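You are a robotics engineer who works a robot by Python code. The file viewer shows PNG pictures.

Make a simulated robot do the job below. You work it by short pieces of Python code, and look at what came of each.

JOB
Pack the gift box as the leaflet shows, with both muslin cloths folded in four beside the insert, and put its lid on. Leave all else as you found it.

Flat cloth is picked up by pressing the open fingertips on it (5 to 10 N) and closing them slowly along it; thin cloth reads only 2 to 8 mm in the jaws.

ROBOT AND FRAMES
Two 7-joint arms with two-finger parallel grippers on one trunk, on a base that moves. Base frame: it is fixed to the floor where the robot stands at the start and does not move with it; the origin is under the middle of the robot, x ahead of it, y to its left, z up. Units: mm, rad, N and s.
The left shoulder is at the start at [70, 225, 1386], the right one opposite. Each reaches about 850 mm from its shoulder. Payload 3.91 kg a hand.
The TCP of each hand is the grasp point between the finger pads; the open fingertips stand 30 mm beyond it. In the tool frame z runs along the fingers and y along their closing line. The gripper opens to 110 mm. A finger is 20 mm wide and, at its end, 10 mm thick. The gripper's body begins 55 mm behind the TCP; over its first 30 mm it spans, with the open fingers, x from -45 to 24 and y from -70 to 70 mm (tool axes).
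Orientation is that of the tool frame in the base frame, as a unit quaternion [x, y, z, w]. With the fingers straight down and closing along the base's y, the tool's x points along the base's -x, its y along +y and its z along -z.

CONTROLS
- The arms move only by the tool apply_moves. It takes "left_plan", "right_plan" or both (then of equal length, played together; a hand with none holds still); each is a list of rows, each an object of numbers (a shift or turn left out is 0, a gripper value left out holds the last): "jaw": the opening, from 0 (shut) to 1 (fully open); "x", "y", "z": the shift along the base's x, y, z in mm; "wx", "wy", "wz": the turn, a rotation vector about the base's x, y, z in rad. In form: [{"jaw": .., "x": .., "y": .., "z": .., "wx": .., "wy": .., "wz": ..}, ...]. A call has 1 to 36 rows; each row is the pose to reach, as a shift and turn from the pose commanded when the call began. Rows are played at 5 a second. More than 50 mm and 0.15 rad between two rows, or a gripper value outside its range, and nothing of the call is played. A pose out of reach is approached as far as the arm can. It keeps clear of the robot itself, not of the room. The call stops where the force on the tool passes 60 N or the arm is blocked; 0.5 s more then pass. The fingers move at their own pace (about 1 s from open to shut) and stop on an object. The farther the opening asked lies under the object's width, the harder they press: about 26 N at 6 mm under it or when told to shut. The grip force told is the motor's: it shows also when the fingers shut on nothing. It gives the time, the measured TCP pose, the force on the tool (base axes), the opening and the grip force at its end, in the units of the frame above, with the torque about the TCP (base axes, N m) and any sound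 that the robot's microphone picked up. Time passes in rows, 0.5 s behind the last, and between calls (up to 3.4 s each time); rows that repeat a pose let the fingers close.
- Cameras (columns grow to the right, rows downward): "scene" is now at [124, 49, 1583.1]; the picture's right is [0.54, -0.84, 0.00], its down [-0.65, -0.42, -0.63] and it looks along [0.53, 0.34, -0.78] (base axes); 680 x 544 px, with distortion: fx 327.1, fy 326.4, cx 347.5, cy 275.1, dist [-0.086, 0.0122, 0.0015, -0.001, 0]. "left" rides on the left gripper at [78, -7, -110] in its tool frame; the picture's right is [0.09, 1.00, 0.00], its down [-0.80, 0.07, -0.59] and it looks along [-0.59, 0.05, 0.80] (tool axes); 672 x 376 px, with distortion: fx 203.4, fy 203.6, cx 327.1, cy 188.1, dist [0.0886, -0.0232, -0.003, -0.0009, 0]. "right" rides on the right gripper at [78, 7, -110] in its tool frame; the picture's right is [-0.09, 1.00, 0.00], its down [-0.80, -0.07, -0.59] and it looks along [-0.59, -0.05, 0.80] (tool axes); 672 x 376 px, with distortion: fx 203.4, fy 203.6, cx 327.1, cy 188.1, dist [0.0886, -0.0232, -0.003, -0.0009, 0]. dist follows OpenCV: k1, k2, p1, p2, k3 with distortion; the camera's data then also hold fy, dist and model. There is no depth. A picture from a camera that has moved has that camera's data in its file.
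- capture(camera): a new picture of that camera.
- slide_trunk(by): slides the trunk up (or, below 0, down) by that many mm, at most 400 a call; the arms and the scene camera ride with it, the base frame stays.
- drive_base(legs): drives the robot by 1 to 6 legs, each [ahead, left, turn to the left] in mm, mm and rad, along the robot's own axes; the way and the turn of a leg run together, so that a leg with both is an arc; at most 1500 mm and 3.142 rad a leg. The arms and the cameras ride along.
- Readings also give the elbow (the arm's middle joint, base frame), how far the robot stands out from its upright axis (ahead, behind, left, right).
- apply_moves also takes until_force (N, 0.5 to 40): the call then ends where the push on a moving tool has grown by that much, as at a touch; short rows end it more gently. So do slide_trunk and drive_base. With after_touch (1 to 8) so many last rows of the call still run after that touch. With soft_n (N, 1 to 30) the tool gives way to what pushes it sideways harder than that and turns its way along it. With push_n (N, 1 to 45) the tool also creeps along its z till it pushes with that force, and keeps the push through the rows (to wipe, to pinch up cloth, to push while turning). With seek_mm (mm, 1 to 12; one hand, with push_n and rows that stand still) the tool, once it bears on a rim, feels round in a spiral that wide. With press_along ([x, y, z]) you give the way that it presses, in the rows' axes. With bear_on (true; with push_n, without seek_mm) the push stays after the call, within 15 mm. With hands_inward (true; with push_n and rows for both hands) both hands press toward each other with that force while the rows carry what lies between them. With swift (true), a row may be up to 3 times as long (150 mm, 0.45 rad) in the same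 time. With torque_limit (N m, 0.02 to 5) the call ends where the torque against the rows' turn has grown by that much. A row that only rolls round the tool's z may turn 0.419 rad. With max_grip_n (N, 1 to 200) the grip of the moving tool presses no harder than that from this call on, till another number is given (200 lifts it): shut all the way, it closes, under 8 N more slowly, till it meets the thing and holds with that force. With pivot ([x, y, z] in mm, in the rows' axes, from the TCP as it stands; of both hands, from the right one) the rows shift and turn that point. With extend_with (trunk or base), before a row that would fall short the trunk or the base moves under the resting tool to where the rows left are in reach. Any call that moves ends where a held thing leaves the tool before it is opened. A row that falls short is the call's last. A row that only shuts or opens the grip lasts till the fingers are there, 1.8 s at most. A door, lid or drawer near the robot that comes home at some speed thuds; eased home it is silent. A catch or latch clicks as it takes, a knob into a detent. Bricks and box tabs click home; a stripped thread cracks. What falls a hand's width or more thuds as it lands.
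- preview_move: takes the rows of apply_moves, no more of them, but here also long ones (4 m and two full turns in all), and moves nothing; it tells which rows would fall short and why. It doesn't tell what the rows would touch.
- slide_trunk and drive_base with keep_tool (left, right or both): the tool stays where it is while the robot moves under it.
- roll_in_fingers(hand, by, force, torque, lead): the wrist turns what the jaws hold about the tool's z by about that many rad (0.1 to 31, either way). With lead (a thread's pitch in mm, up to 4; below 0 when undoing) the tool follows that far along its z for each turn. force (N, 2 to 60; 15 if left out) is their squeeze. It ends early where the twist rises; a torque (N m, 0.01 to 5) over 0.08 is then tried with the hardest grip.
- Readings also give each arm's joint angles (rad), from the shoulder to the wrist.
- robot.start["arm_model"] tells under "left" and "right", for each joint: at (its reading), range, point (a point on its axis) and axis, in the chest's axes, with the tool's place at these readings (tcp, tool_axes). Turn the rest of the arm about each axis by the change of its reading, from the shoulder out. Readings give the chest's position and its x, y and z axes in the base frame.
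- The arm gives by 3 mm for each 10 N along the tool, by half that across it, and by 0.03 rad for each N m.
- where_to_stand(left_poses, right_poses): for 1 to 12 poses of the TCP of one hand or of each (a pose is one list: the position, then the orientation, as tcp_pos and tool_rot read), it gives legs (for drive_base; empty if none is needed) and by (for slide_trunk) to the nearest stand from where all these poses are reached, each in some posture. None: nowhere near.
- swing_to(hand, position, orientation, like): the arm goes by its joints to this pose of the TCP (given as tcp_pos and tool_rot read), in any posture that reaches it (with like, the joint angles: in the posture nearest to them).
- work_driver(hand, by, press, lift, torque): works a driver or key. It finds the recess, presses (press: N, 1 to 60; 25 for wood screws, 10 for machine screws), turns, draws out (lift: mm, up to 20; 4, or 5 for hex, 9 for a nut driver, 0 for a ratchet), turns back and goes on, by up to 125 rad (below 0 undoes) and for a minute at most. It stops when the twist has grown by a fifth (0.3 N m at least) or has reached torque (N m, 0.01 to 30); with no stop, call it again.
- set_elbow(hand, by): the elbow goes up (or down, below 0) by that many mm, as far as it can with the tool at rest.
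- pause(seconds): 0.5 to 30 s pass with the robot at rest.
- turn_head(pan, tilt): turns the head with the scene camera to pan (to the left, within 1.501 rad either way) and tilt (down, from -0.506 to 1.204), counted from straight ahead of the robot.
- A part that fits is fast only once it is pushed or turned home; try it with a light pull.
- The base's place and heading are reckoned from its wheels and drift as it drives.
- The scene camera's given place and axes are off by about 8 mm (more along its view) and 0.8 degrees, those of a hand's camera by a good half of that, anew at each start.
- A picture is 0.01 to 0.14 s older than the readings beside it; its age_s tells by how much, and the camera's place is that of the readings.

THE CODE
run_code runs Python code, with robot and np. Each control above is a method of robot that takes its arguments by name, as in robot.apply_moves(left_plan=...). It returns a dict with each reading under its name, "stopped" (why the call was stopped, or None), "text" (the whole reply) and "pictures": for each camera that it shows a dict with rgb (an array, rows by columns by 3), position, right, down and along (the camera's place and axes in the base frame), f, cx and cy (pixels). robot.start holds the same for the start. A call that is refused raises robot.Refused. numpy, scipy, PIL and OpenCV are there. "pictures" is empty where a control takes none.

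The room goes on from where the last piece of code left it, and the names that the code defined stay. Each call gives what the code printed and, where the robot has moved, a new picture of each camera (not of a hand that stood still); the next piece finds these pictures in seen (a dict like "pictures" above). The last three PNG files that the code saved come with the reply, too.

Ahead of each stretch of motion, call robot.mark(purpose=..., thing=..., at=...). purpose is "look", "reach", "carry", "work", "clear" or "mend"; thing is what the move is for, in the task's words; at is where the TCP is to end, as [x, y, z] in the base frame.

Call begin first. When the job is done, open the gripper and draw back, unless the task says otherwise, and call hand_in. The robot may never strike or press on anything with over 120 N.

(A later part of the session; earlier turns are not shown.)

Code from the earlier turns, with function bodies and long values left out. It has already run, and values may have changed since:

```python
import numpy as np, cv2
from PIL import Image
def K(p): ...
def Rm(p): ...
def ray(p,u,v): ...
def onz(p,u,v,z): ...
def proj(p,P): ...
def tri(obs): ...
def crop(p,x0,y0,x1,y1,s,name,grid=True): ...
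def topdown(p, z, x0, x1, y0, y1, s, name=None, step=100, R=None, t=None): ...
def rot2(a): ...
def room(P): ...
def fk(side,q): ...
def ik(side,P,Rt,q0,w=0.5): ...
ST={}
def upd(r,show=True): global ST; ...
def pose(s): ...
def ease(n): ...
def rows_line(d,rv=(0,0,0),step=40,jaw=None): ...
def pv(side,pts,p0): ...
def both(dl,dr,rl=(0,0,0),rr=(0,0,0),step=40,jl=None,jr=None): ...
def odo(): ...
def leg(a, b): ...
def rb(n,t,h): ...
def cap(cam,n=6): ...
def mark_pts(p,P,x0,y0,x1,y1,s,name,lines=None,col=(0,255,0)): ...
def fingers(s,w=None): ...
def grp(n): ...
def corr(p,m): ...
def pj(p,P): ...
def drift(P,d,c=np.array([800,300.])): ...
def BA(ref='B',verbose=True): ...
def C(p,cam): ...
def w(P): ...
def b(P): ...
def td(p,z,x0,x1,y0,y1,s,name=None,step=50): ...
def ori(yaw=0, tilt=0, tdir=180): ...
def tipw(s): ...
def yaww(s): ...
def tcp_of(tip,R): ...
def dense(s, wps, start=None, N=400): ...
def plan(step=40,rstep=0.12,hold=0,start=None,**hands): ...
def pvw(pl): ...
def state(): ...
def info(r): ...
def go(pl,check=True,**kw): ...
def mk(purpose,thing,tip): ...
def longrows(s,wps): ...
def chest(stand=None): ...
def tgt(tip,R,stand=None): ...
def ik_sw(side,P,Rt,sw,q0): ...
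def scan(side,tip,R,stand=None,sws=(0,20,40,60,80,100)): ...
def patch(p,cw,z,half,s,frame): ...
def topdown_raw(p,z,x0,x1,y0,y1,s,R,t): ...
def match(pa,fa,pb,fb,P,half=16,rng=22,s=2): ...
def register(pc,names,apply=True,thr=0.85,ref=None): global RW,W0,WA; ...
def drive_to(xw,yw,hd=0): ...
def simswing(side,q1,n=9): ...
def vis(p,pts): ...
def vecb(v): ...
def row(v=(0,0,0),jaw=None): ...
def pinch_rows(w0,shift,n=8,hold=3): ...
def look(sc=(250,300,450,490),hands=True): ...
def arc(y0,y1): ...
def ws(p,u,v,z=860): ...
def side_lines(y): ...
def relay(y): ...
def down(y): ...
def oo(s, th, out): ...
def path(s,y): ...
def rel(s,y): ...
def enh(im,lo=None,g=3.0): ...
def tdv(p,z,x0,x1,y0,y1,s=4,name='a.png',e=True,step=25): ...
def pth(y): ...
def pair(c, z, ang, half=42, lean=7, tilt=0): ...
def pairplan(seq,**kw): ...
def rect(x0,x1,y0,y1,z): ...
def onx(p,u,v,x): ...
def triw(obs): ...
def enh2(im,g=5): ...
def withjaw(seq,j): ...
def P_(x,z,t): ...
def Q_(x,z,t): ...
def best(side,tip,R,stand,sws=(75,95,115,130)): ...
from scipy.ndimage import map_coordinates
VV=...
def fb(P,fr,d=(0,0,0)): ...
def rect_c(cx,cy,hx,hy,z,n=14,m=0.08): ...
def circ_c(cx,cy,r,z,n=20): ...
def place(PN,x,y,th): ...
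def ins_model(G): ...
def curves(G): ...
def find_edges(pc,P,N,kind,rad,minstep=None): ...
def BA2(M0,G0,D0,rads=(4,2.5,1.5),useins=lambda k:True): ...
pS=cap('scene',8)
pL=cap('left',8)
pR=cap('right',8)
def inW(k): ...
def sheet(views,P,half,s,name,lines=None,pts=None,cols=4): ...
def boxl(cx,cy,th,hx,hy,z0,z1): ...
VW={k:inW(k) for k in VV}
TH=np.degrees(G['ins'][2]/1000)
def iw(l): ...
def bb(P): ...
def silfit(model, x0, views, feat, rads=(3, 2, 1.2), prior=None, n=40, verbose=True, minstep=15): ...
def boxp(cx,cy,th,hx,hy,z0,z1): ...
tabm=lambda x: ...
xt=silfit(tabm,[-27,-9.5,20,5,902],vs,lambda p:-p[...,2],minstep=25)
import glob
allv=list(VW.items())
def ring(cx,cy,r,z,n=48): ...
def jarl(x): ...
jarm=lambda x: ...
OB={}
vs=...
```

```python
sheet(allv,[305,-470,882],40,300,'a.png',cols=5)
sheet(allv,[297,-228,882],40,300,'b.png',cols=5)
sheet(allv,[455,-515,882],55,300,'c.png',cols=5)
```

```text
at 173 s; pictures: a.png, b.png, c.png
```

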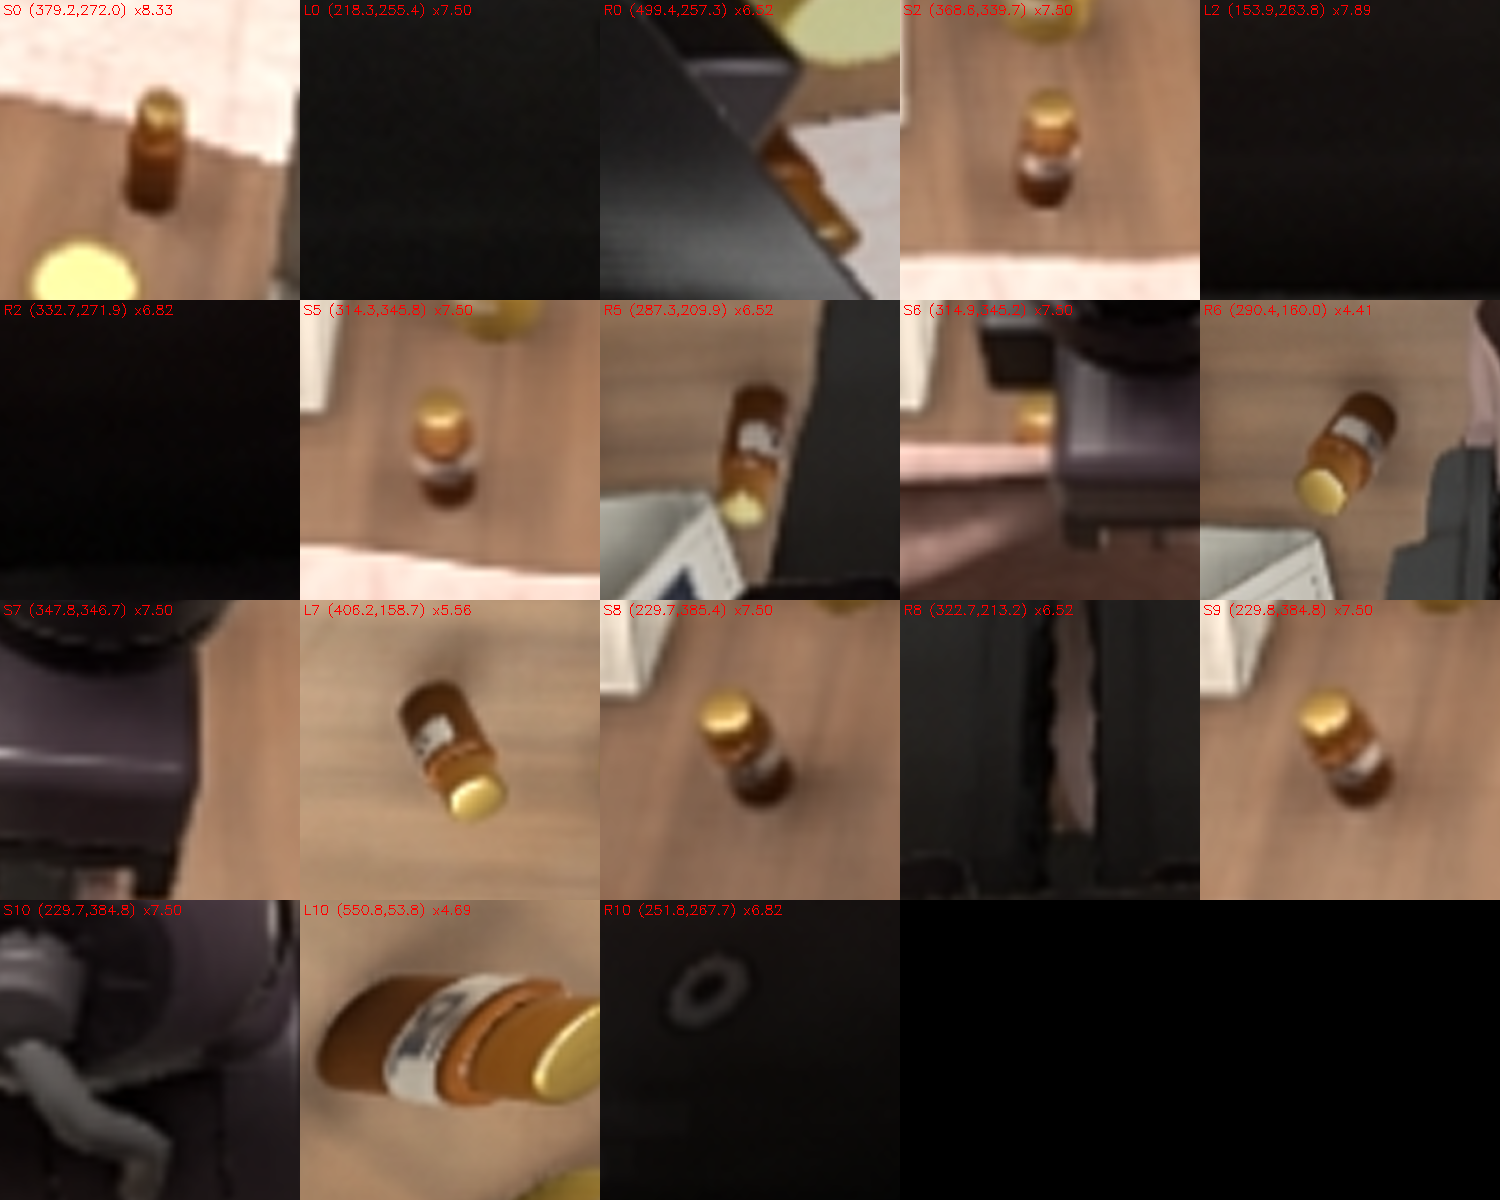

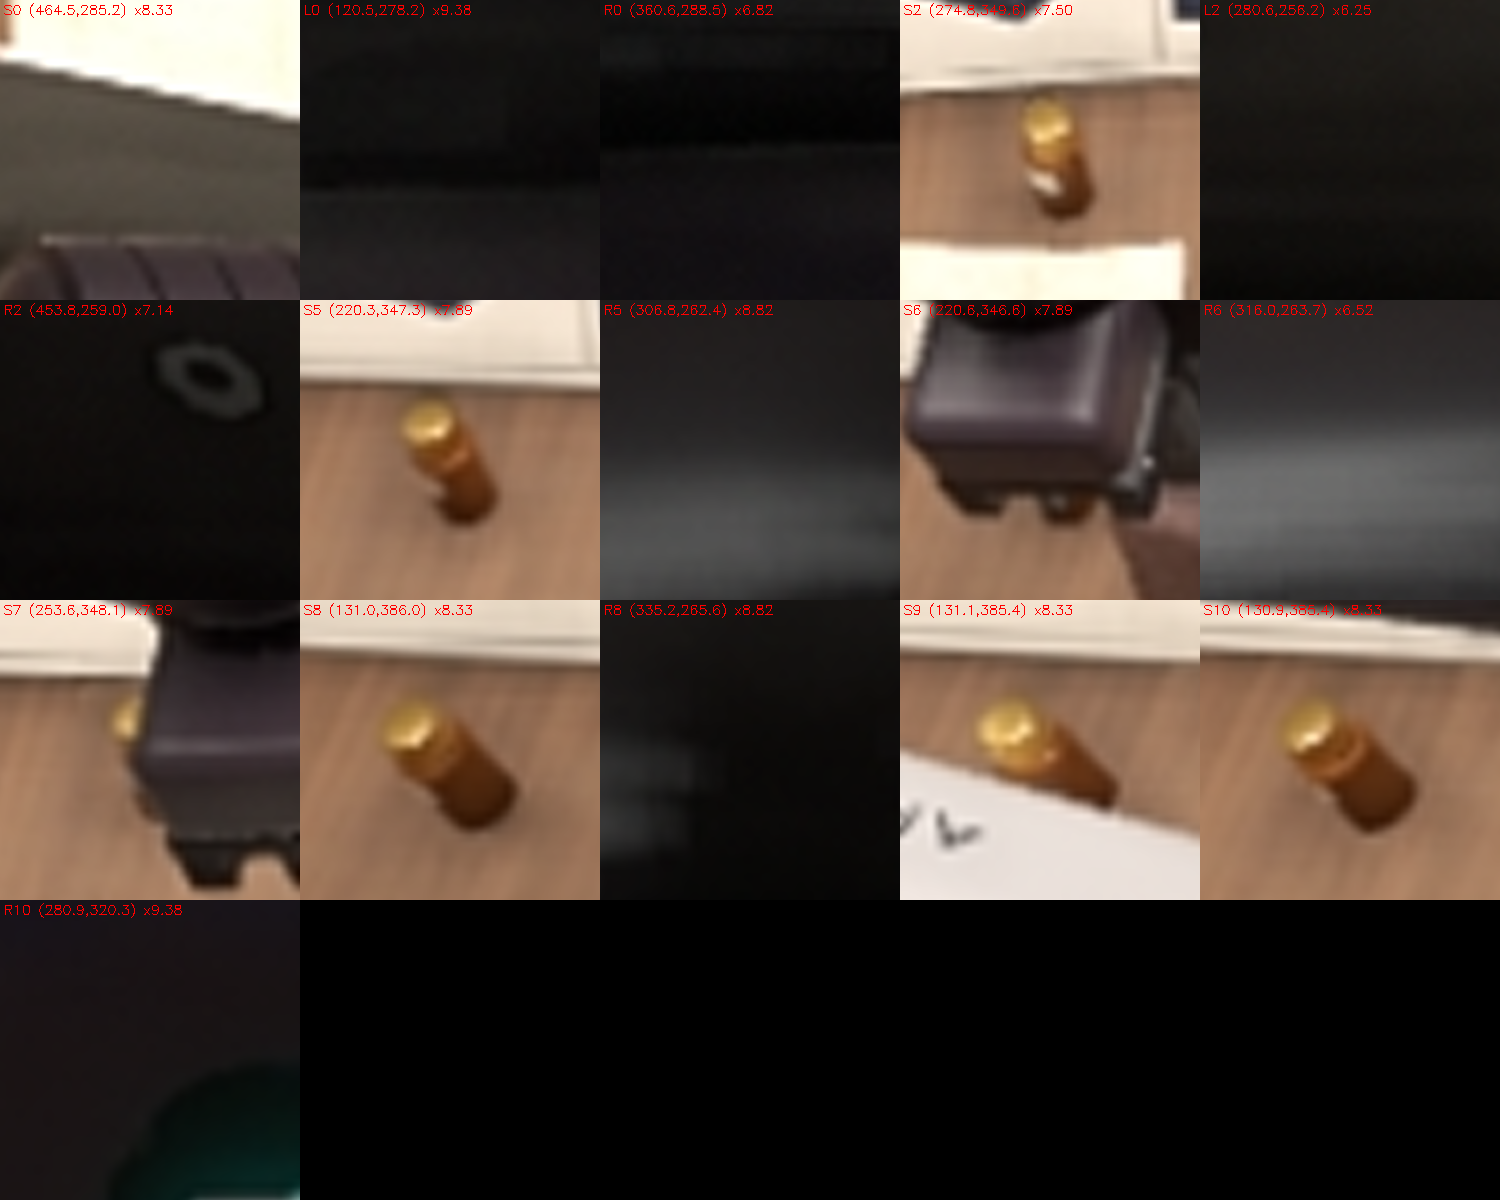

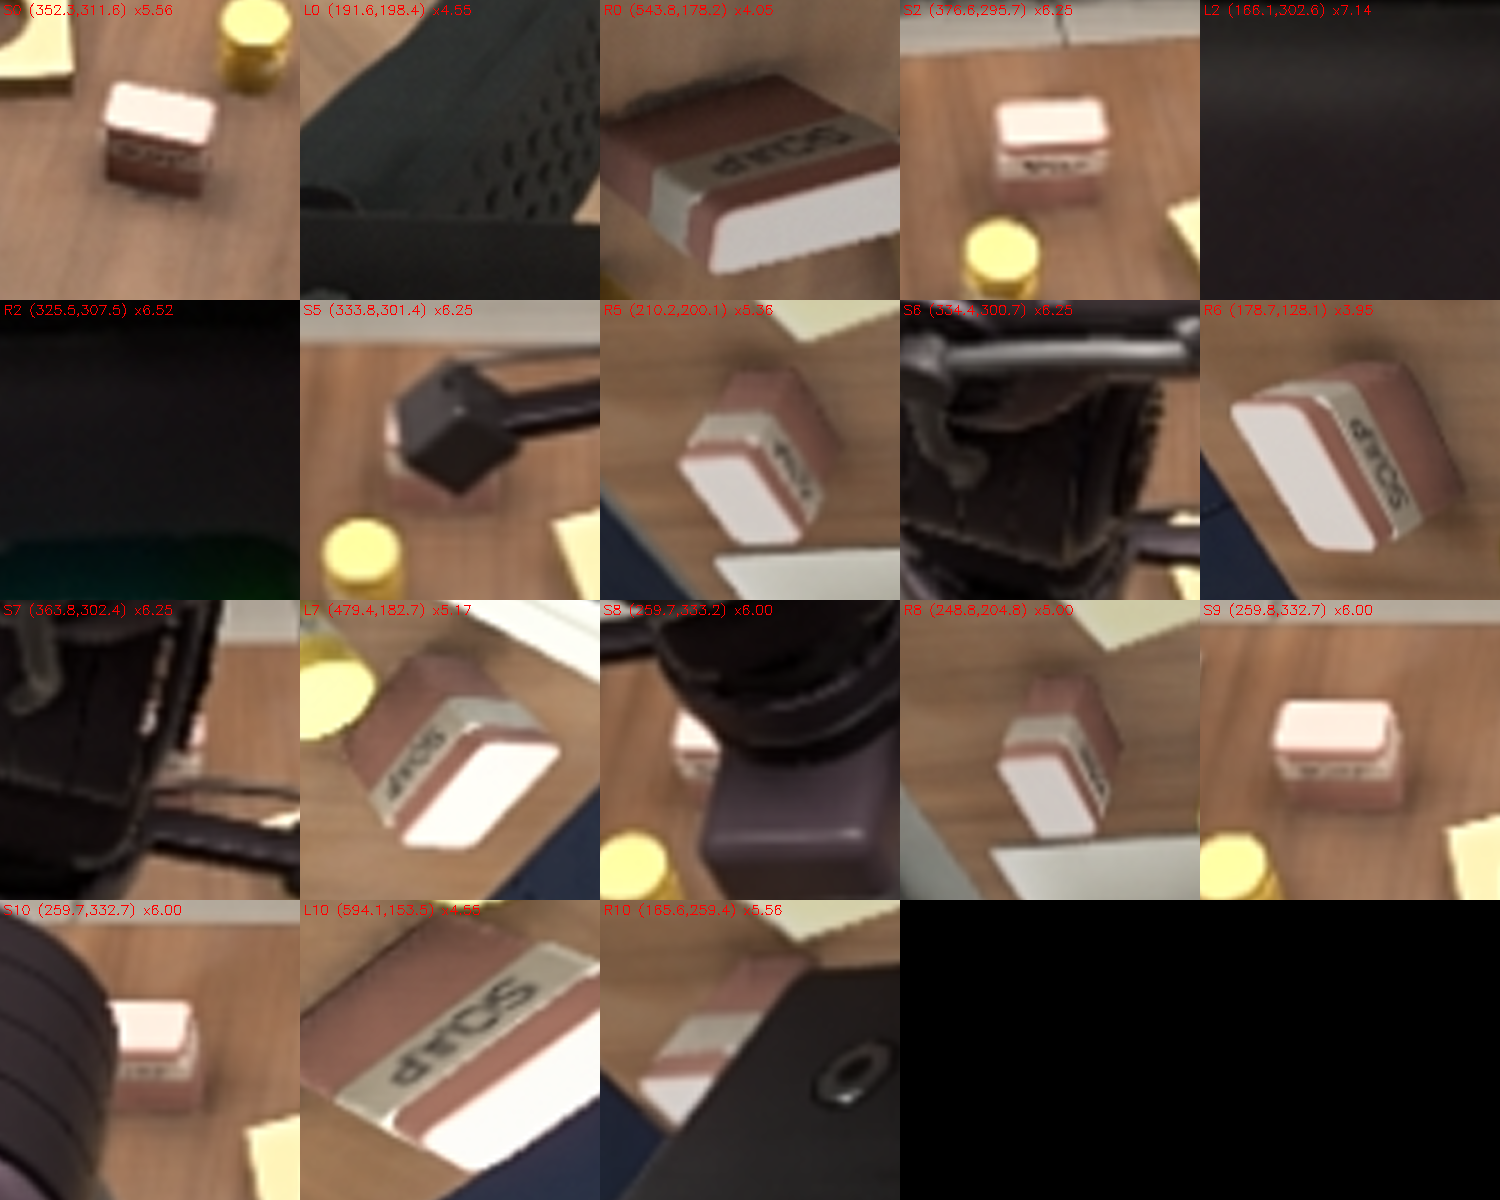

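```python
for nm,x0,ks,fn,pr in[('vialA',[302,-469,9.5,7.5,859.5,890,905],['S0','S2','S5','R5','R6','L7','S8','S9','L10'],'a.png',[50,50,10,10,10,3,20]),('vialB',[292,-230,9.5,7.5,859.5,890,905],['S2','S5','S8','S10'],'b.png',[50,50,.5,.5,.5,.5,.5])]:
    vs=[(k,VW[k]) for k in ks]
    if nm=='vialB': x0[2:]=OB['vialA'][2:]
    x=silfit(jarm,x0,vs,None,rads=(3,2,1.2,1.2),prior=pr,minstep=18,n=50);OB[nm]=x;print(nm,x)
    sheet(vs,[x[0],x[1],882],40,300,fn,lines=jarl(x),cols=5)
vs=[(k,VW[k]) for k in ['S0','R0','S2','R5','R6','L7','R8','S9','L10']]
soapm=lambda x: boxp(*x)
x=silfit(soapm,[452,-517,0,12,23.5,859.5,903],vs,None,rads=(4,3,2,1.2),minstep=12,n=60);OB['soap']=x;print(x)
sheet(vs,[x[0],x[1],882],55,300,'c.png',lines=boxl(*x),cols=5)
```

```text
S0 50 -0.13/0.33 | S2 43 -0.01/0.48 | S5 42 0.00/0.50 | R5 39 -0.01/0.31 | R6 31 0.21/0.61 | L7 40 -0.03/0.31 | S8 48 0.10/0.37 | S9 49 0.09/0.37 | L10 30 -0.01/0.39 | 
vialA [ 305.05 -468.78    9.4     5.62  859.89  892.39  907.98]
S2 42 -0.04/0.41 | S5 48 -0.11/0.39 | S8 44 0.05/0.32 | S10 43 0.06/0.33 | 
vialB [ 292.03 -230.      9.3     5.66  859.93  892.38  908.01]
S0 56 0.25/0.56 | R0 49 0.12/0.34 | S2 49 -0.20/0.34 | R5 51 0.13/0.54 | R6 47 0.13/0.37 | L7 51 0.06/0.44 | R8 52 0.09/0.43 | S9 52 -0.40/0.40 | L10 51 -0.27/0.50 | 
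[ 449.17 -513.34   -1.78   11.83   22.83  859.45  908.76]
at 173 s; pictures: a.png, b.png, c.png
```

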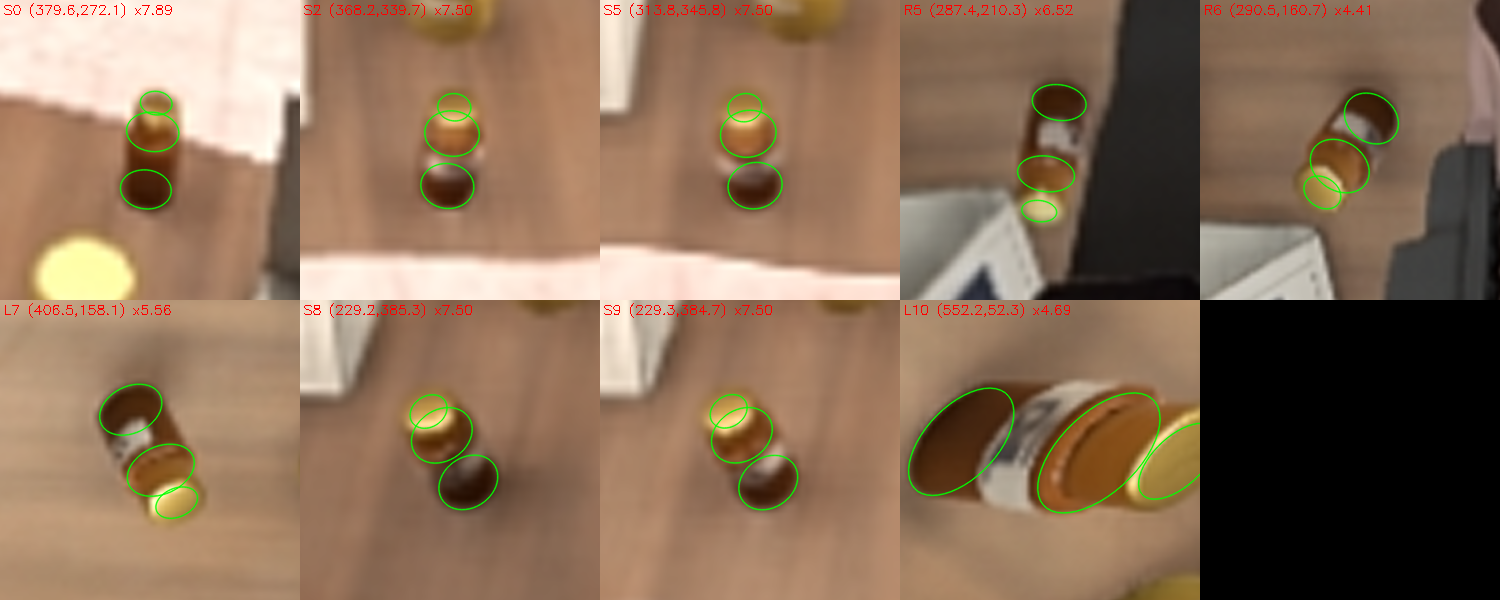

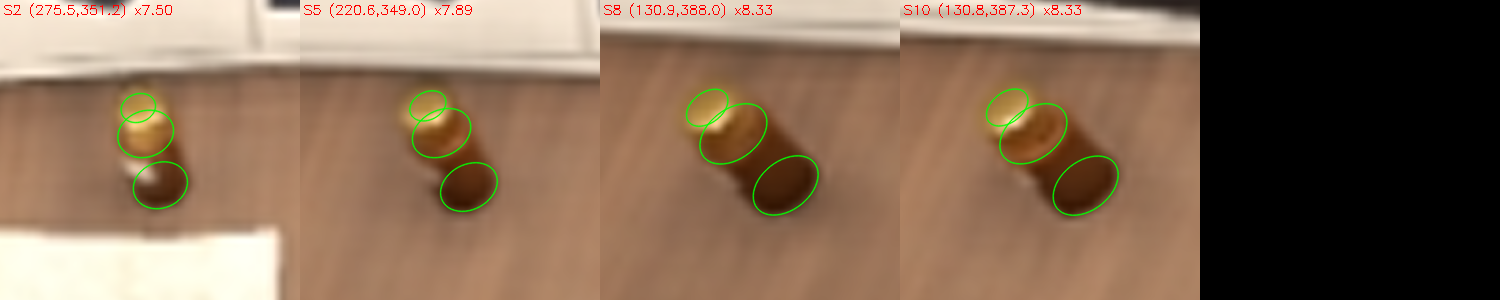

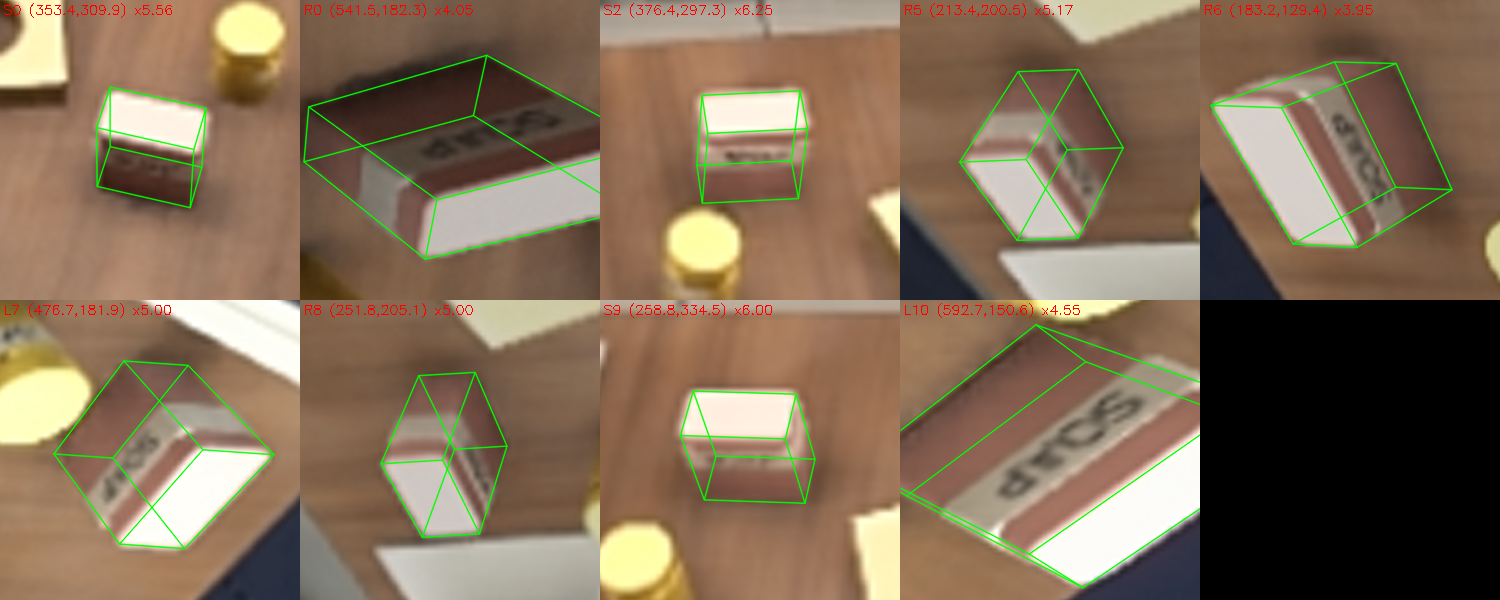

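```python
pl_=C(pL,'left');P_,R_=pose('left')
def ontool(q,u,v,xx,P_,R_):
    d=ray(q,u,v) if 'ray' in globals() else None
    o=R_.inv().apply(q['position']-P_);d=R_.inv().apply(d);return o+d*(xx-o[0])/d[0]
crop(pL,260,130,410,235,9,'a.png')
print([k for k in ST if 'chest' in k or 'robot' in k],[ST[k] for k in ST if 'chest' in k or 'robot' in k])
stand=(-192,-745,0,1384)
def hole(l): return np.array([133.75+l[1],-837-l[0]])
HO=dict(gold=hole([-37.9,51.9]),green=hole([40.05,51.85]),yellow=hole([46.95,-5.95]),v1=hole([54.9,-59.8]),v2=hole([15.9,-59.8]),soap=hole([-37.95,-57.8]),tab=hole([-20,-9.46]))
print(HO)
tests=[('left','tabpick',[*iw([-20,-9.46]),881],17),('left','tabplace',[*HO['tab'],886],-90),('left','tabplace hi',[*HO['tab'],965],-90),
('right','tabpick',[*iw([-20,-9.46]),881],197),('right','tabplace',[*HO['tab'],886],90),
('left','ypick',[382,-480,884],-90),('left','ypick',[382,-480,884],-45),('left','yplace',[*HO['yellow'],888],-90),('left','yplace hi',[*HO['yellow'],965],-90),
('left','v1',[*HO['v1'],888],-90),('left','v1 hi',[*HO['v1'],965],-90),('left','v2 hi',[*HO['v2'],965],-90),('left','soap',[449,-513,886],-92),('left','vB',[292,-230,884],-45),
('right','gold',[479,-872,886],0),('right','gold',[479,-872,886],20),('right','goldplace',[*HO['gold'],890],20),('right','goldplace hi',[*HO['gold'],965],20),('right','green',[349,-899,886],45),('right','greenplace',[*HO['green'],890],45)]
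for s,nm,tp,yw in tests:
    print(s,nm,tp,yw)
    for st in[(-192,-745,0,1384),(-192,-745,0,1324),(-192,-800,0,1324)]: print('     ',st,best(s,tp,ori(yw),st))
```

```text
['robot x, y, heading', 'chest position', 'chest axes'] [[1039.8, 746.9, -2.813], [1036.8, 740.7, 1386.9], [[-0.9459, -0.3245, -0.0039], [0.3245, -0.9459, -0.0007], [-0.0034, -0.0019, 1.0]]]
{'gold': array([ 185.65, -799.1 ]), 'green': array([ 185.6 , -877.05]), 'yellow': array([ 127.8 , -883.95]), 'v1': array([  73.95, -891.9 ]), 'v2': array([  73.95, -852.9 ]), 'soap': array([  75.95, -799.05]), 'tab': array([ 124.29, -817.  ])}
left tabpick [np.float64(352.5116237814623), np.float64(-690.7110596879872), 881] 17
      (-192, -745, 0, 1384) 0.31 sw115 [ 1.27  0.1  -1.84  0.88 -1.15 -0.04  2.68]
      (-192, -745, 0, 1324) 0.22 sw115 [ 1.41  0.17 -1.85  1.06 -1.23  0.01  2.78]
      (-192, -800, 0, 1324) 0.26 sw115 [ 1.42  0.32 -1.86  1.17 -1.21  0.    2.74]
left tabplace [np.float64(124.28999999999999), np.float64(-817.0), 886] -90
      (-192, -745, 0, 1384) 0.27 sw115 [ 1.41 -0.13 -2.13  1.56 -1.03 -0.15  1.69]
      (-192, -745, 0, 1324) 0.32 sw115 [ 1.53 -0.09 -2.03  1.7  -1.12 -0.09  1.77]
      (-192, -800, 0, 1324) 0.37 sw115 [ 1.55  0.08 -2.06  1.86 -1.1  -0.15  1.74]
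left tabplace hi [np.float64(124.28999999999999), np.float64(-817.0), 965] -90
      (-192, -745, 0, 1384) 0.31 sw115 [ 1.57 -0.07 -1.99  1.74 -1.15 -0.07  1.8 ]
      (-192, -745, 0, 1324) 0.29 sw130 [ 1.89 -0.12 -2.04  1.87 -1.    0.16  1.96]
      (-192, -800, 0, 1324) 0.44 sw130 [ 1.92  0.04 -2.1   2.03 -0.97  0.1   1.92]
right tabpick [np.float64(352.5116237814623), np.float64(-690.7110596879872), 881] 197
      (-192, -745, 0, 1384) 0.14 sw75 [ 0.98 -0.26 -0.84  0.36 -1.1  -0.94 -1.72]
      (-192, -745, 0, 1324) 0.16 sw130 [ 1.4  -0.24 -1.97  0.66 -1.22  0.17 -0.9 ]
      (-192, -800, 0, 1324) 0.01 sw75 [ 1.07 -0.4  -0.65  0.28 -1.09 -1.13 -1.74]
right tabplace [np.float64(124.28999999999999), np.float64(-817.0), 886] 90
      (-192, -745, 0, 1384) 0.37 sw115 [ 1.45  0.33 -2.2   1.9  -0.97 -0.31  1.51]
      (-192, -745, 0, 1324) 0.39 sw115 [ 1.58  0.38 -2.12  2.05 -1.07 -0.23  1.61]
      (-192, -800, 0, 1324) 0.38 sw115 [ 1.56  0.19 -2.08  1.94 -1.09 -0.18  1.71]
left ypick [382, -480, 884] -90
      (-192, -745, 0, 1384) 0.46 sw130 [ 1.38  0.47 -2.05  0.94 -1.01  0.18  0.57]
      (-192, -745, 0, 1324) 0.41 sw130 [ 1.55  0.54 -2.12  1.12 -1.05  0.22  0.65]
      (-192, -800, 0, 1324) 0.39 sw130 [ 1.53  0.62 -2.09  1.07 -1.07  0.22  0.51]
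left ypick [382, -480, 884] -45
      (-192, -745, 0, 1384) 0.46 sw130 [ 1.38  0.47 -2.05  0.94 -1.01  0.18  1.35]
      (-192, -745, 0, 1324) 0.41 sw130 [ 1.55  0.54 -2.12  1.12 -1.05  0.22  1.43]
      (-192, -800, 0, 1324) 0.39 sw130 [ 1.53  0.62 -2.09  1.07 -1.07  0.22  1.3 ]
left yplace [np.float64(127.8), np.float64(-883.95), 888] -90
      (-192, -745, 0, 1384) 0.17 sw95 [ 1.15 -0.23 -1.84  1.25 -1.28 -0.33  1.49]
      (-192, -745, 0, 1324) 0.12 sw115 [ 1.49 -0.29 -1.99  1.45 -1.17 -0.03  1.75]
      (-192, -800, 0, 1324) 0.28 sw115 [ 1.53 -0.12 -2.01  1.66 -1.13 -0.08  1.77]
left yplace hi [np.float64(127.8), np.float64(-883.95), 965] -90
      (-192, -745, 0, 1384) 0.13 sw115 [ 1.53 -0.27 -1.96  1.48 -1.19 -0.01  1.77]
      (-192, -745, 0, 1324) 0.16 sw115 [ 1.64 -0.24 -1.84  1.57 -1.28  0.07  1.82]
      (-192, -800, 0, 1324) 0.25 sw130 [ 1.88 -0.15 -2.03  1.82 -1.01  0.18  1.95]
left v1 [np.float64(73.95), np.float64(-891.9), 888] -90
      (-192, -745, 0, 1384) 0.11 sw95 [ 1.15 -0.29 -1.91  1.36 -1.27 -0.34  1.66]
      (-192, -745, 0, 1324) 0.07 sw95 [ 1.26 -0.27 -1.81  1.49 -1.4  -0.29  1.77]
      (-192, -800, 0, 1324) 0.20 sw115 [ 1.54 -0.2  -2.04  1.76 -1.12 -0.11  1.94]
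left v1 hi [np.float64(73.95), np.float64(-891.9), 965] -90
      (-192, -745, 0, 1384) 0.05 sw115 [ 1.54 -0.35 -1.97  1.59 -1.18 -0.03  1.93]
      (-192, -745, 0, 1324) 0.09 sw115 [ 1.66 -0.31 -1.84  1.68 -1.26  0.05  1.98]
      (-192, -800, 0, 1324) 0.23 sw115 [ 1.69 -0.15 -1.87  1.89 -1.23  0.01  2.02]
left v2 hi [np.float64(73.95), np.float64(-852.9), 965] -90
      (-192, -745, 0, 1384) 0.17 sw115 [ 1.57 -0.23 -1.99  1.74 -1.15 -0.07  1.96]
      (-192, -745, 0, 1324) 0.21 sw115 [ 1.68 -0.2  -1.86  1.83 -1.24  0.03  2.01]
      (-192, -800, 0, 1324) 0.28 sw130 [ 1.92 -0.12 -2.04  2.05 -0.97  0.1   2.11]
left soap [449, -513, 886] -92
      (-192, -745, 0, 1384) 0.22 sw75 [ 1.02  0.14 -0.35  0.25 -0.88 -1.07 -0.72]
      (-192, -745, 0, 1324) 0.23 sw75 [ 1.1   0.19 -0.45  0.34 -1.24 -1.05 -0.36]
      (-192, -800, 0, 1324) 0.27 sw75 [ 1.09  0.27 -0.37  0.32 -1.2  -1.08 -0.51]
left vB [292, -230, 884] -45
      (-192, -745, 0, 1384) 0.46 sw130 [ 1.26  0.98 -1.87  0.94 -1.01  0.18  0.82]
      (-192, -745, 0, 1324) 0.41 sw130 [ 1.53  1.06 -2.09  1.12 -1.06  0.22  0.9 ]
      (-192, -800, 0, 1324) 0.31 sw130 [ 1.36  1.04 -1.84  0.83 -1.16  0.22  0.64]
right gold [479, -872, 886] 0
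      (-192, -745, 0, 1384) -7.30 sw95 [ 1.07 -0.14 -0.08  0.12  0.   -1.19  0.16]
      (-192, -745, 0, 1324) 0.15 sw75 [ 1.14 -0.06 -0.24  0.19 -0.65 -1.26  0.79]
      (-192, -800, 0, 1324) 0.11 sw75 [ 1.15 -0.19 -0.18  0.15 -0.32 -1.29  0.55]
right gold [479, -872, 886] 20
      (-192, -745, 0, 1384) -7.29 sw95 [ 1.07 -0.14 -0.08  0.12  0.   -1.19 -0.19]
      (-192, -745, 0, 1324) 0.15 sw75 [ 1.14 -0.06 -0.24  0.19 -0.65 -1.26  0.44]
      (-192, -800, 0, 1324) 0.11 sw75 [ 1.15 -0.19 -0.18  0.15 -0.32 -1.29  0.21]
right goldplace [np.float64(185.65), np.float64(-799.1), 890] 20
      (-192, -745, 0, 1384) 0.39 sw115 [ 1.44  0.29 -2.11  1.7  -1.02 -0.2   2.61]
      (-192, -745, 0, 1324) 0.31 sw115 [ 1.56  0.34 -2.04  1.84 -1.11 -0.13  2.69]
      (-192, -800, 0, 1324) 0.24 sw115 [ 1.54  0.16 -2.02  1.72 -1.13 -0.09  2.77]
right goldplace hi [np.float64(185.65), np.float64(-799.1), 965] 20
      (-192, -745, 0, 1384) 0.29 sw115 [ 1.59  0.35 -2.03  1.87 -1.14 -0.11  2.71]
      (-192, -745, 0, 1324) 0.23 sw115 [ 1.71  0.39 -1.95  1.96 -1.23 -0.    2.78]
      (-192, -800, 0, 1324) 0.16 sw115 [ 1.68  0.21 -1.91  1.84 -1.24  0.03  2.84]
right green [349, -899, 886] 45
      (-192, -745, 0, 1384) 0.39 sw130 [ 1.47  0.32 -2.18  1.16 -0.94  0.15  1.71]
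      (-192, -745, 0, 1324) 0.38 sw130 [ 1.62  0.37 -2.18  1.31 -1.    0.19  1.77]
      (-192, -800, 0, 1324) 0.41 sw130 [ 1.6   0.23 -2.16  1.25 -1.02  0.2   1.85]
right greenplace [np.float64(185.6), np.float64(-877.05), 890] 45
      (-192, -745, 0, 1384) 0.45 sw115 [ 1.44  0.55 -2.12  1.81 -0.99 -0.25  2.  ]
      (-192, -745, 0, 1324) 0.37 sw115 [ 1.58  0.6  -2.08  1.95 -1.1  -0.18  2.09]
      (-192, -800, 0, 1324) 0.36 sw115 [ 1.56  0.41 -2.06  1.88 -1.11 -0.15  2.22]
at 173 s; pictures: a.png
```

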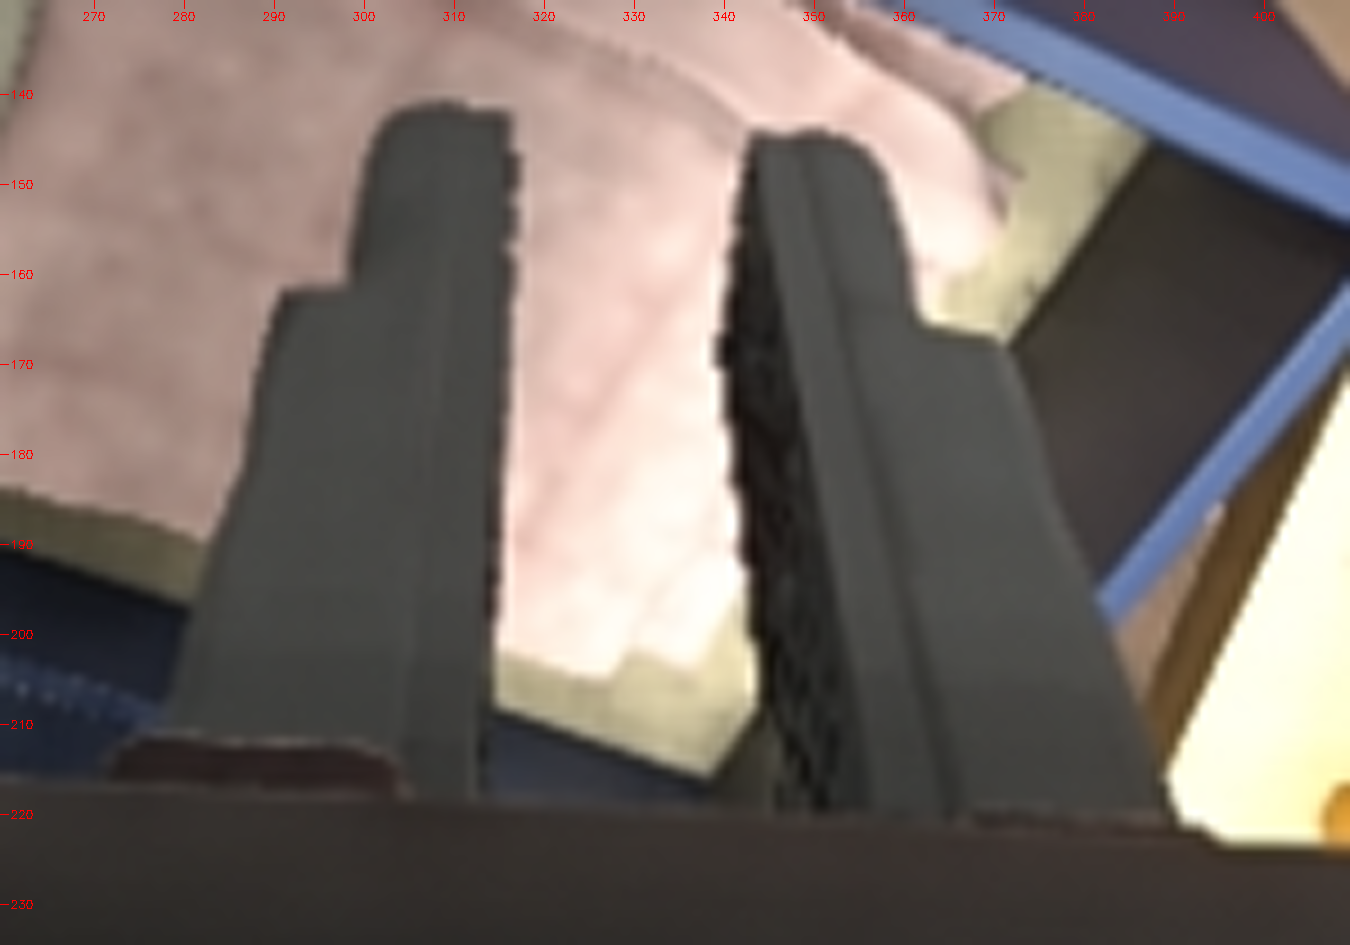

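```python
def ontool(q,u,v,xx,P_,R_):
    X1=onz(q,u,v,q['position'][2]-100);o=R_.inv().apply(q['position']-P_);d=R_.inv().apply(X1-q['position']);return o+d*(xx-o[0])/d[0]
for uv in[(316.5,142),(301,145),(298.5,161.5),(291,162),(287,180),(278,211),(343,144),(358,149),(361.5,165.5),(371,167),(377,186),(388,213)]: print(uv,ontool(pl_,*uv,9.3,P_,R_))
for nm,wps in[('v1',[([*HO['v1'],985],ori(-90)),([*HO['v1'],888],ori(-90))]),('y',[([*HO['yellow'],985],ori(-90)),([*HO['yellow'],888],ori(-90))])]:
    rr=longrows('right',[([349,-899,990],ori(45))]*2)
    ll=longrows('left',[([136,-600,985],ori(-70))]+wps);rr=longrows('right',[([349,-1050,990],ori(90))]*3)
    print(nm,robot.preview_move(left_plan=ll,right_plan=rr)['text'])
ll=longrows('left',[([*iw([-20,-9.46]),960],ori(17)),([*iw([-20,-9.46]),881],ori(17)),([*iw([-20,-9.46]),965],ori(17)),([*HO['tab'],965],ori(-90)),([*HO['tab'],885],ori(-90))]);rr=longrows('right',[([349,-899,990],ori(45))]*5)
print(robot.preview_move(left_plan=ll,right_plan=rr)['text'])
print(robot.preview_move(right_plan=longrows('right',[([479,-872,950],ori(20)),([479,-872,886],ori(20))]))['text'])
print(robot.preview_move(left_plan=longrows('left',[([449,-513,950],ori(-92)),([449,-513,886],ori(-92))]))['text'])
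```

```text
(316.5, 142) [  9.3  -10.4   31.46]
(301, 145) [  9.3  -20.48  24.79]
(298.5, 161.5) [  9.3  -20.07   2.59]
(291, 162) [  9.3  -24.18   1.4 ]
(287, 180) [  9.3  -23.92 -16.82]
(278, 211) [  9.3  -24.37 -39.44]
(343, 144) [ 9.3   8.08 31.39]
(358, 149) [ 9.3  17.78 25.  ]
(361.5, 165.5) [ 9.3  16.78  2.84]
(371, 167) [ 9.3  22.23  1.76]
(377, 186) [  9.3   21.66 -17.31]
(388, 213) [  9.3   22.1  -37.18]
v1 every row is in reach
y every row is in reach
every row is in reach
right hand would fall short: row 1, 2 (row 1: joint 3 at its end (1 is at the shoulder); short by 21.0 mm and 0.07 rad; the last pose is in reach with the trunk moved by -50.0 mm; with extend_with the robot looks for a place from which the rows are in reach)
every row is in reach
at 173 s; pictures: scene
```

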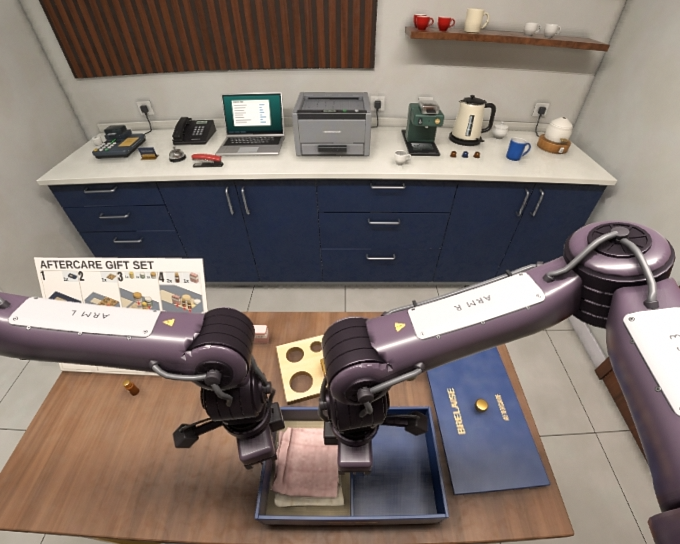

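```python
GT=iw([-20,-9.46])
mk('reach','insert',[*GT,925])
pl=plan(step=32,rstep=.11,left=[([270,-655,975],ori(-12),28),([*GT,925],ori(TH),34)],right=[([255,-850,1000],ori(64),45),([349,-899,995],ori(45),66)])
print(len(pl['left_plan']))
r=go(pl)
def shots(tag,cams=('scene','left','right'),n=6):
    out={}
    for c_ in cams: out[c_]=C(cap(c_,n),c_);VW[c_[0].upper()+tag]=out[c_]
    return out
s_=shots('11')
sheet([(k,VW[k]) for k in['S11','L11','R11']],[*iw(xt[:2]),890],60,500,'a.png',lines=boxl(*iw(xt[:2]),TH,xt[2],xt[3],878.2,xt[4]),cols=3)
```

```text
15
t 177.9 stopped: None ["left joints allow a turn about the tool's z of: [6.283, -0.349]", "right joints allow a turn about the tool's z of: [1.396, -4.887]"]
  left tip [ 351.37 -690.1   928.2 ] yaw 16.91 tilt 0.5 F [0.68 1.03 0.9 ] w 33.4 g 0.0 q [1.339, 0.183, -1.766, 1.054, -1.251, -0.08, 2.754]
  right tip [ 350.14 -898.2   993.4 ] yaw 45.12 tilt 0.2 F [-0.23 -0.34  0.  ] w 65.7 g 0.1 q [1.587, 0.48, -1.93, 1.382, -1.222, 0.07, 1.688]
at 178 s; pictures: scene, right, left, a.png
```

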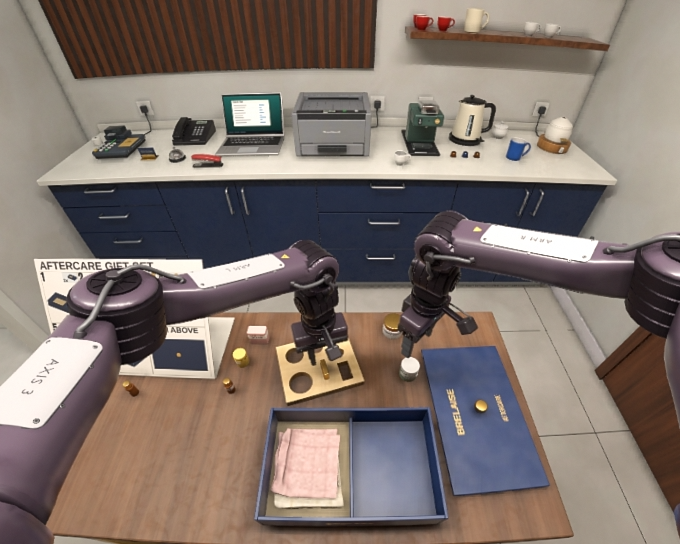

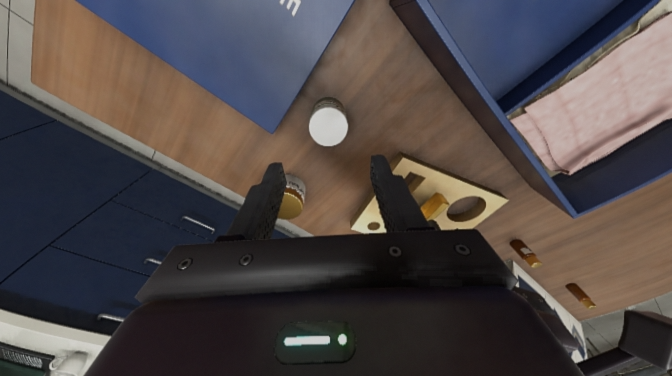

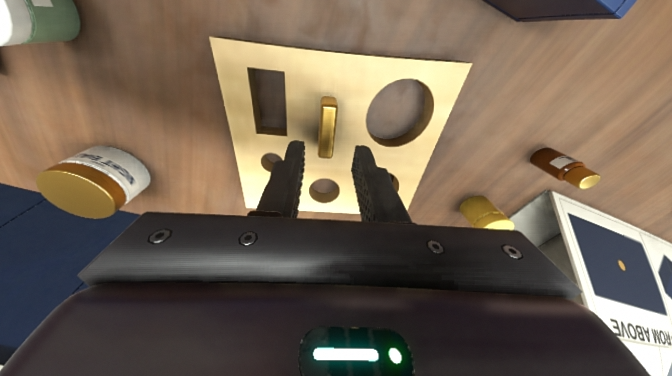

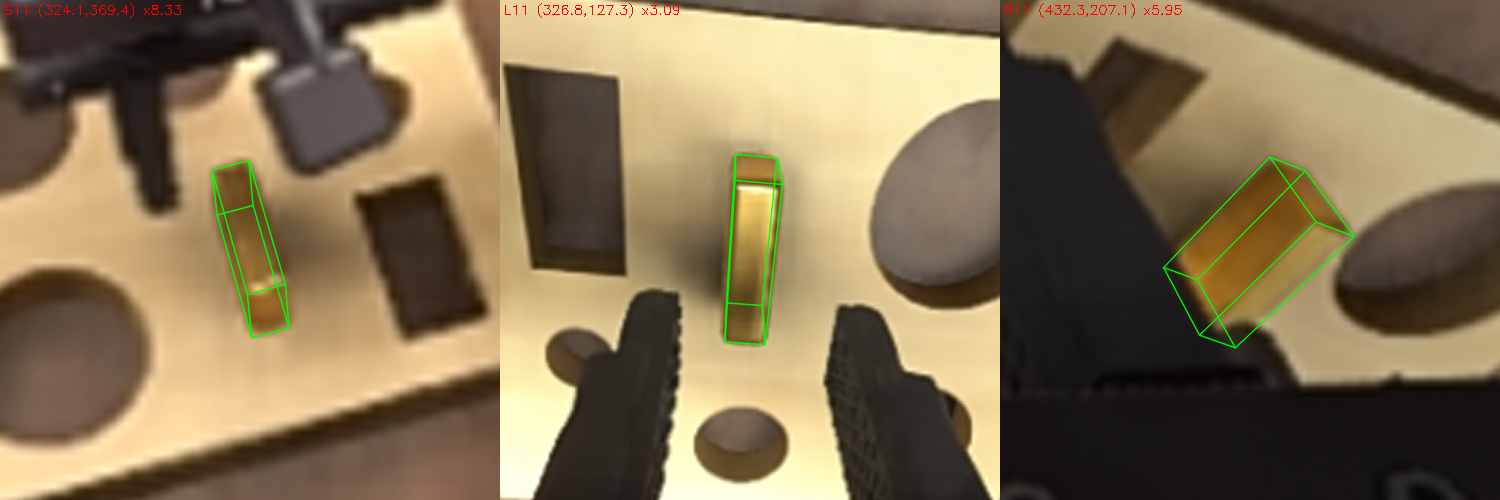

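```python
bx=[rect(133.75-100.3,133.75+100.3,-754.2-167.25,-754.2+167.25,927),rect(133.75-95.8,133.75+95.8,-754.2-162.75,-754.2+162.75,927)]
def prof(q,z,xs,y0,y1):
    ys=np.arange(y0,y1,.25);out=[]
    for x_ in xs:
        uv=pj(q,bb(np.c_[np.full(len(ys),x_),ys,np.full(len(ys),z)]));out.append(np.stack([map_coordinates(q['rgb'][...,k].astype(float),[uv[:,1],uv[:,0]],order=3) for k in range(3)],-1))
    return ys,np.mean(out,0)
for k in['S11','R10']:
    ys,pr=prof(VW[k],894,np.arange(80,180,4),-768,-742);print(k);print(' '.join('%.0f:%d/%d'%(y_,p_[0],p_[2]) for y_,p_ in list(zip(ys,pr))[::4]))
mark_pts(VW['S11'],[],245,395,460,535,6,'a.png',lines=bx)
vs=[(k,VW[k]) for k in['S11','R11','S8','S7','S2']]
x=silfit(jarm,[349,-899,21,21,860,890,906],vs,None,rads=(2,1.2,1.2),prior=[50,50,.3,10,.2,.5,20],minstep=18,n=50);OB['green']=x;print(x)
sheet(vs+[('L11',VW['L11'])],[x[0],x[1],882],45,400,'b.png',lines=jarl(x),cols=3)
```

```text
S11
-768:129/146 -767:127/144 -766:125/142 -765:123/140 -764:121/138 -763:119/136 -762:117/134 -761:116/134 -760:112/131 -759:100/122 -758:93/117 -757:109/133 -756:139/163 -755:153/173 -754:140/153 -753:121/124 -752:114/104 -751:125/103 -750:147/113 -749:160/117 -748:162/114 -747:163/113 -746:167/115 -745:171/119 -744:173/120 -743:174/121
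R10
-768:29/41 -767:26/38 -766:15/27 -765:4/18 -764:4/18 -763:5/20 -762:5/21 -761:5/22 -760:5/23 -759:8/27 -758:25/46 -757:52/73 -756:65/85 -755:63/82 -754:60/72 -753:63/65 -752:74/65 -751:81/63 -750:81/59 -749:80/58 -748:80/58 -747:78/57 -746:76/56 -745:76/56 -744:78/58 -743:78/60
S11 45 0.00/0.37 | R11 43 -0.01/0.34 | S8 42 -0.00/0.34 | S7 40 -0.05/0.31 | S2 39 0.00/0.34 | 
[ 348.67 -899.39   21.25   21.74  859.97  890.    905.74]
at 178 s; pictures: a.png, b.png
```

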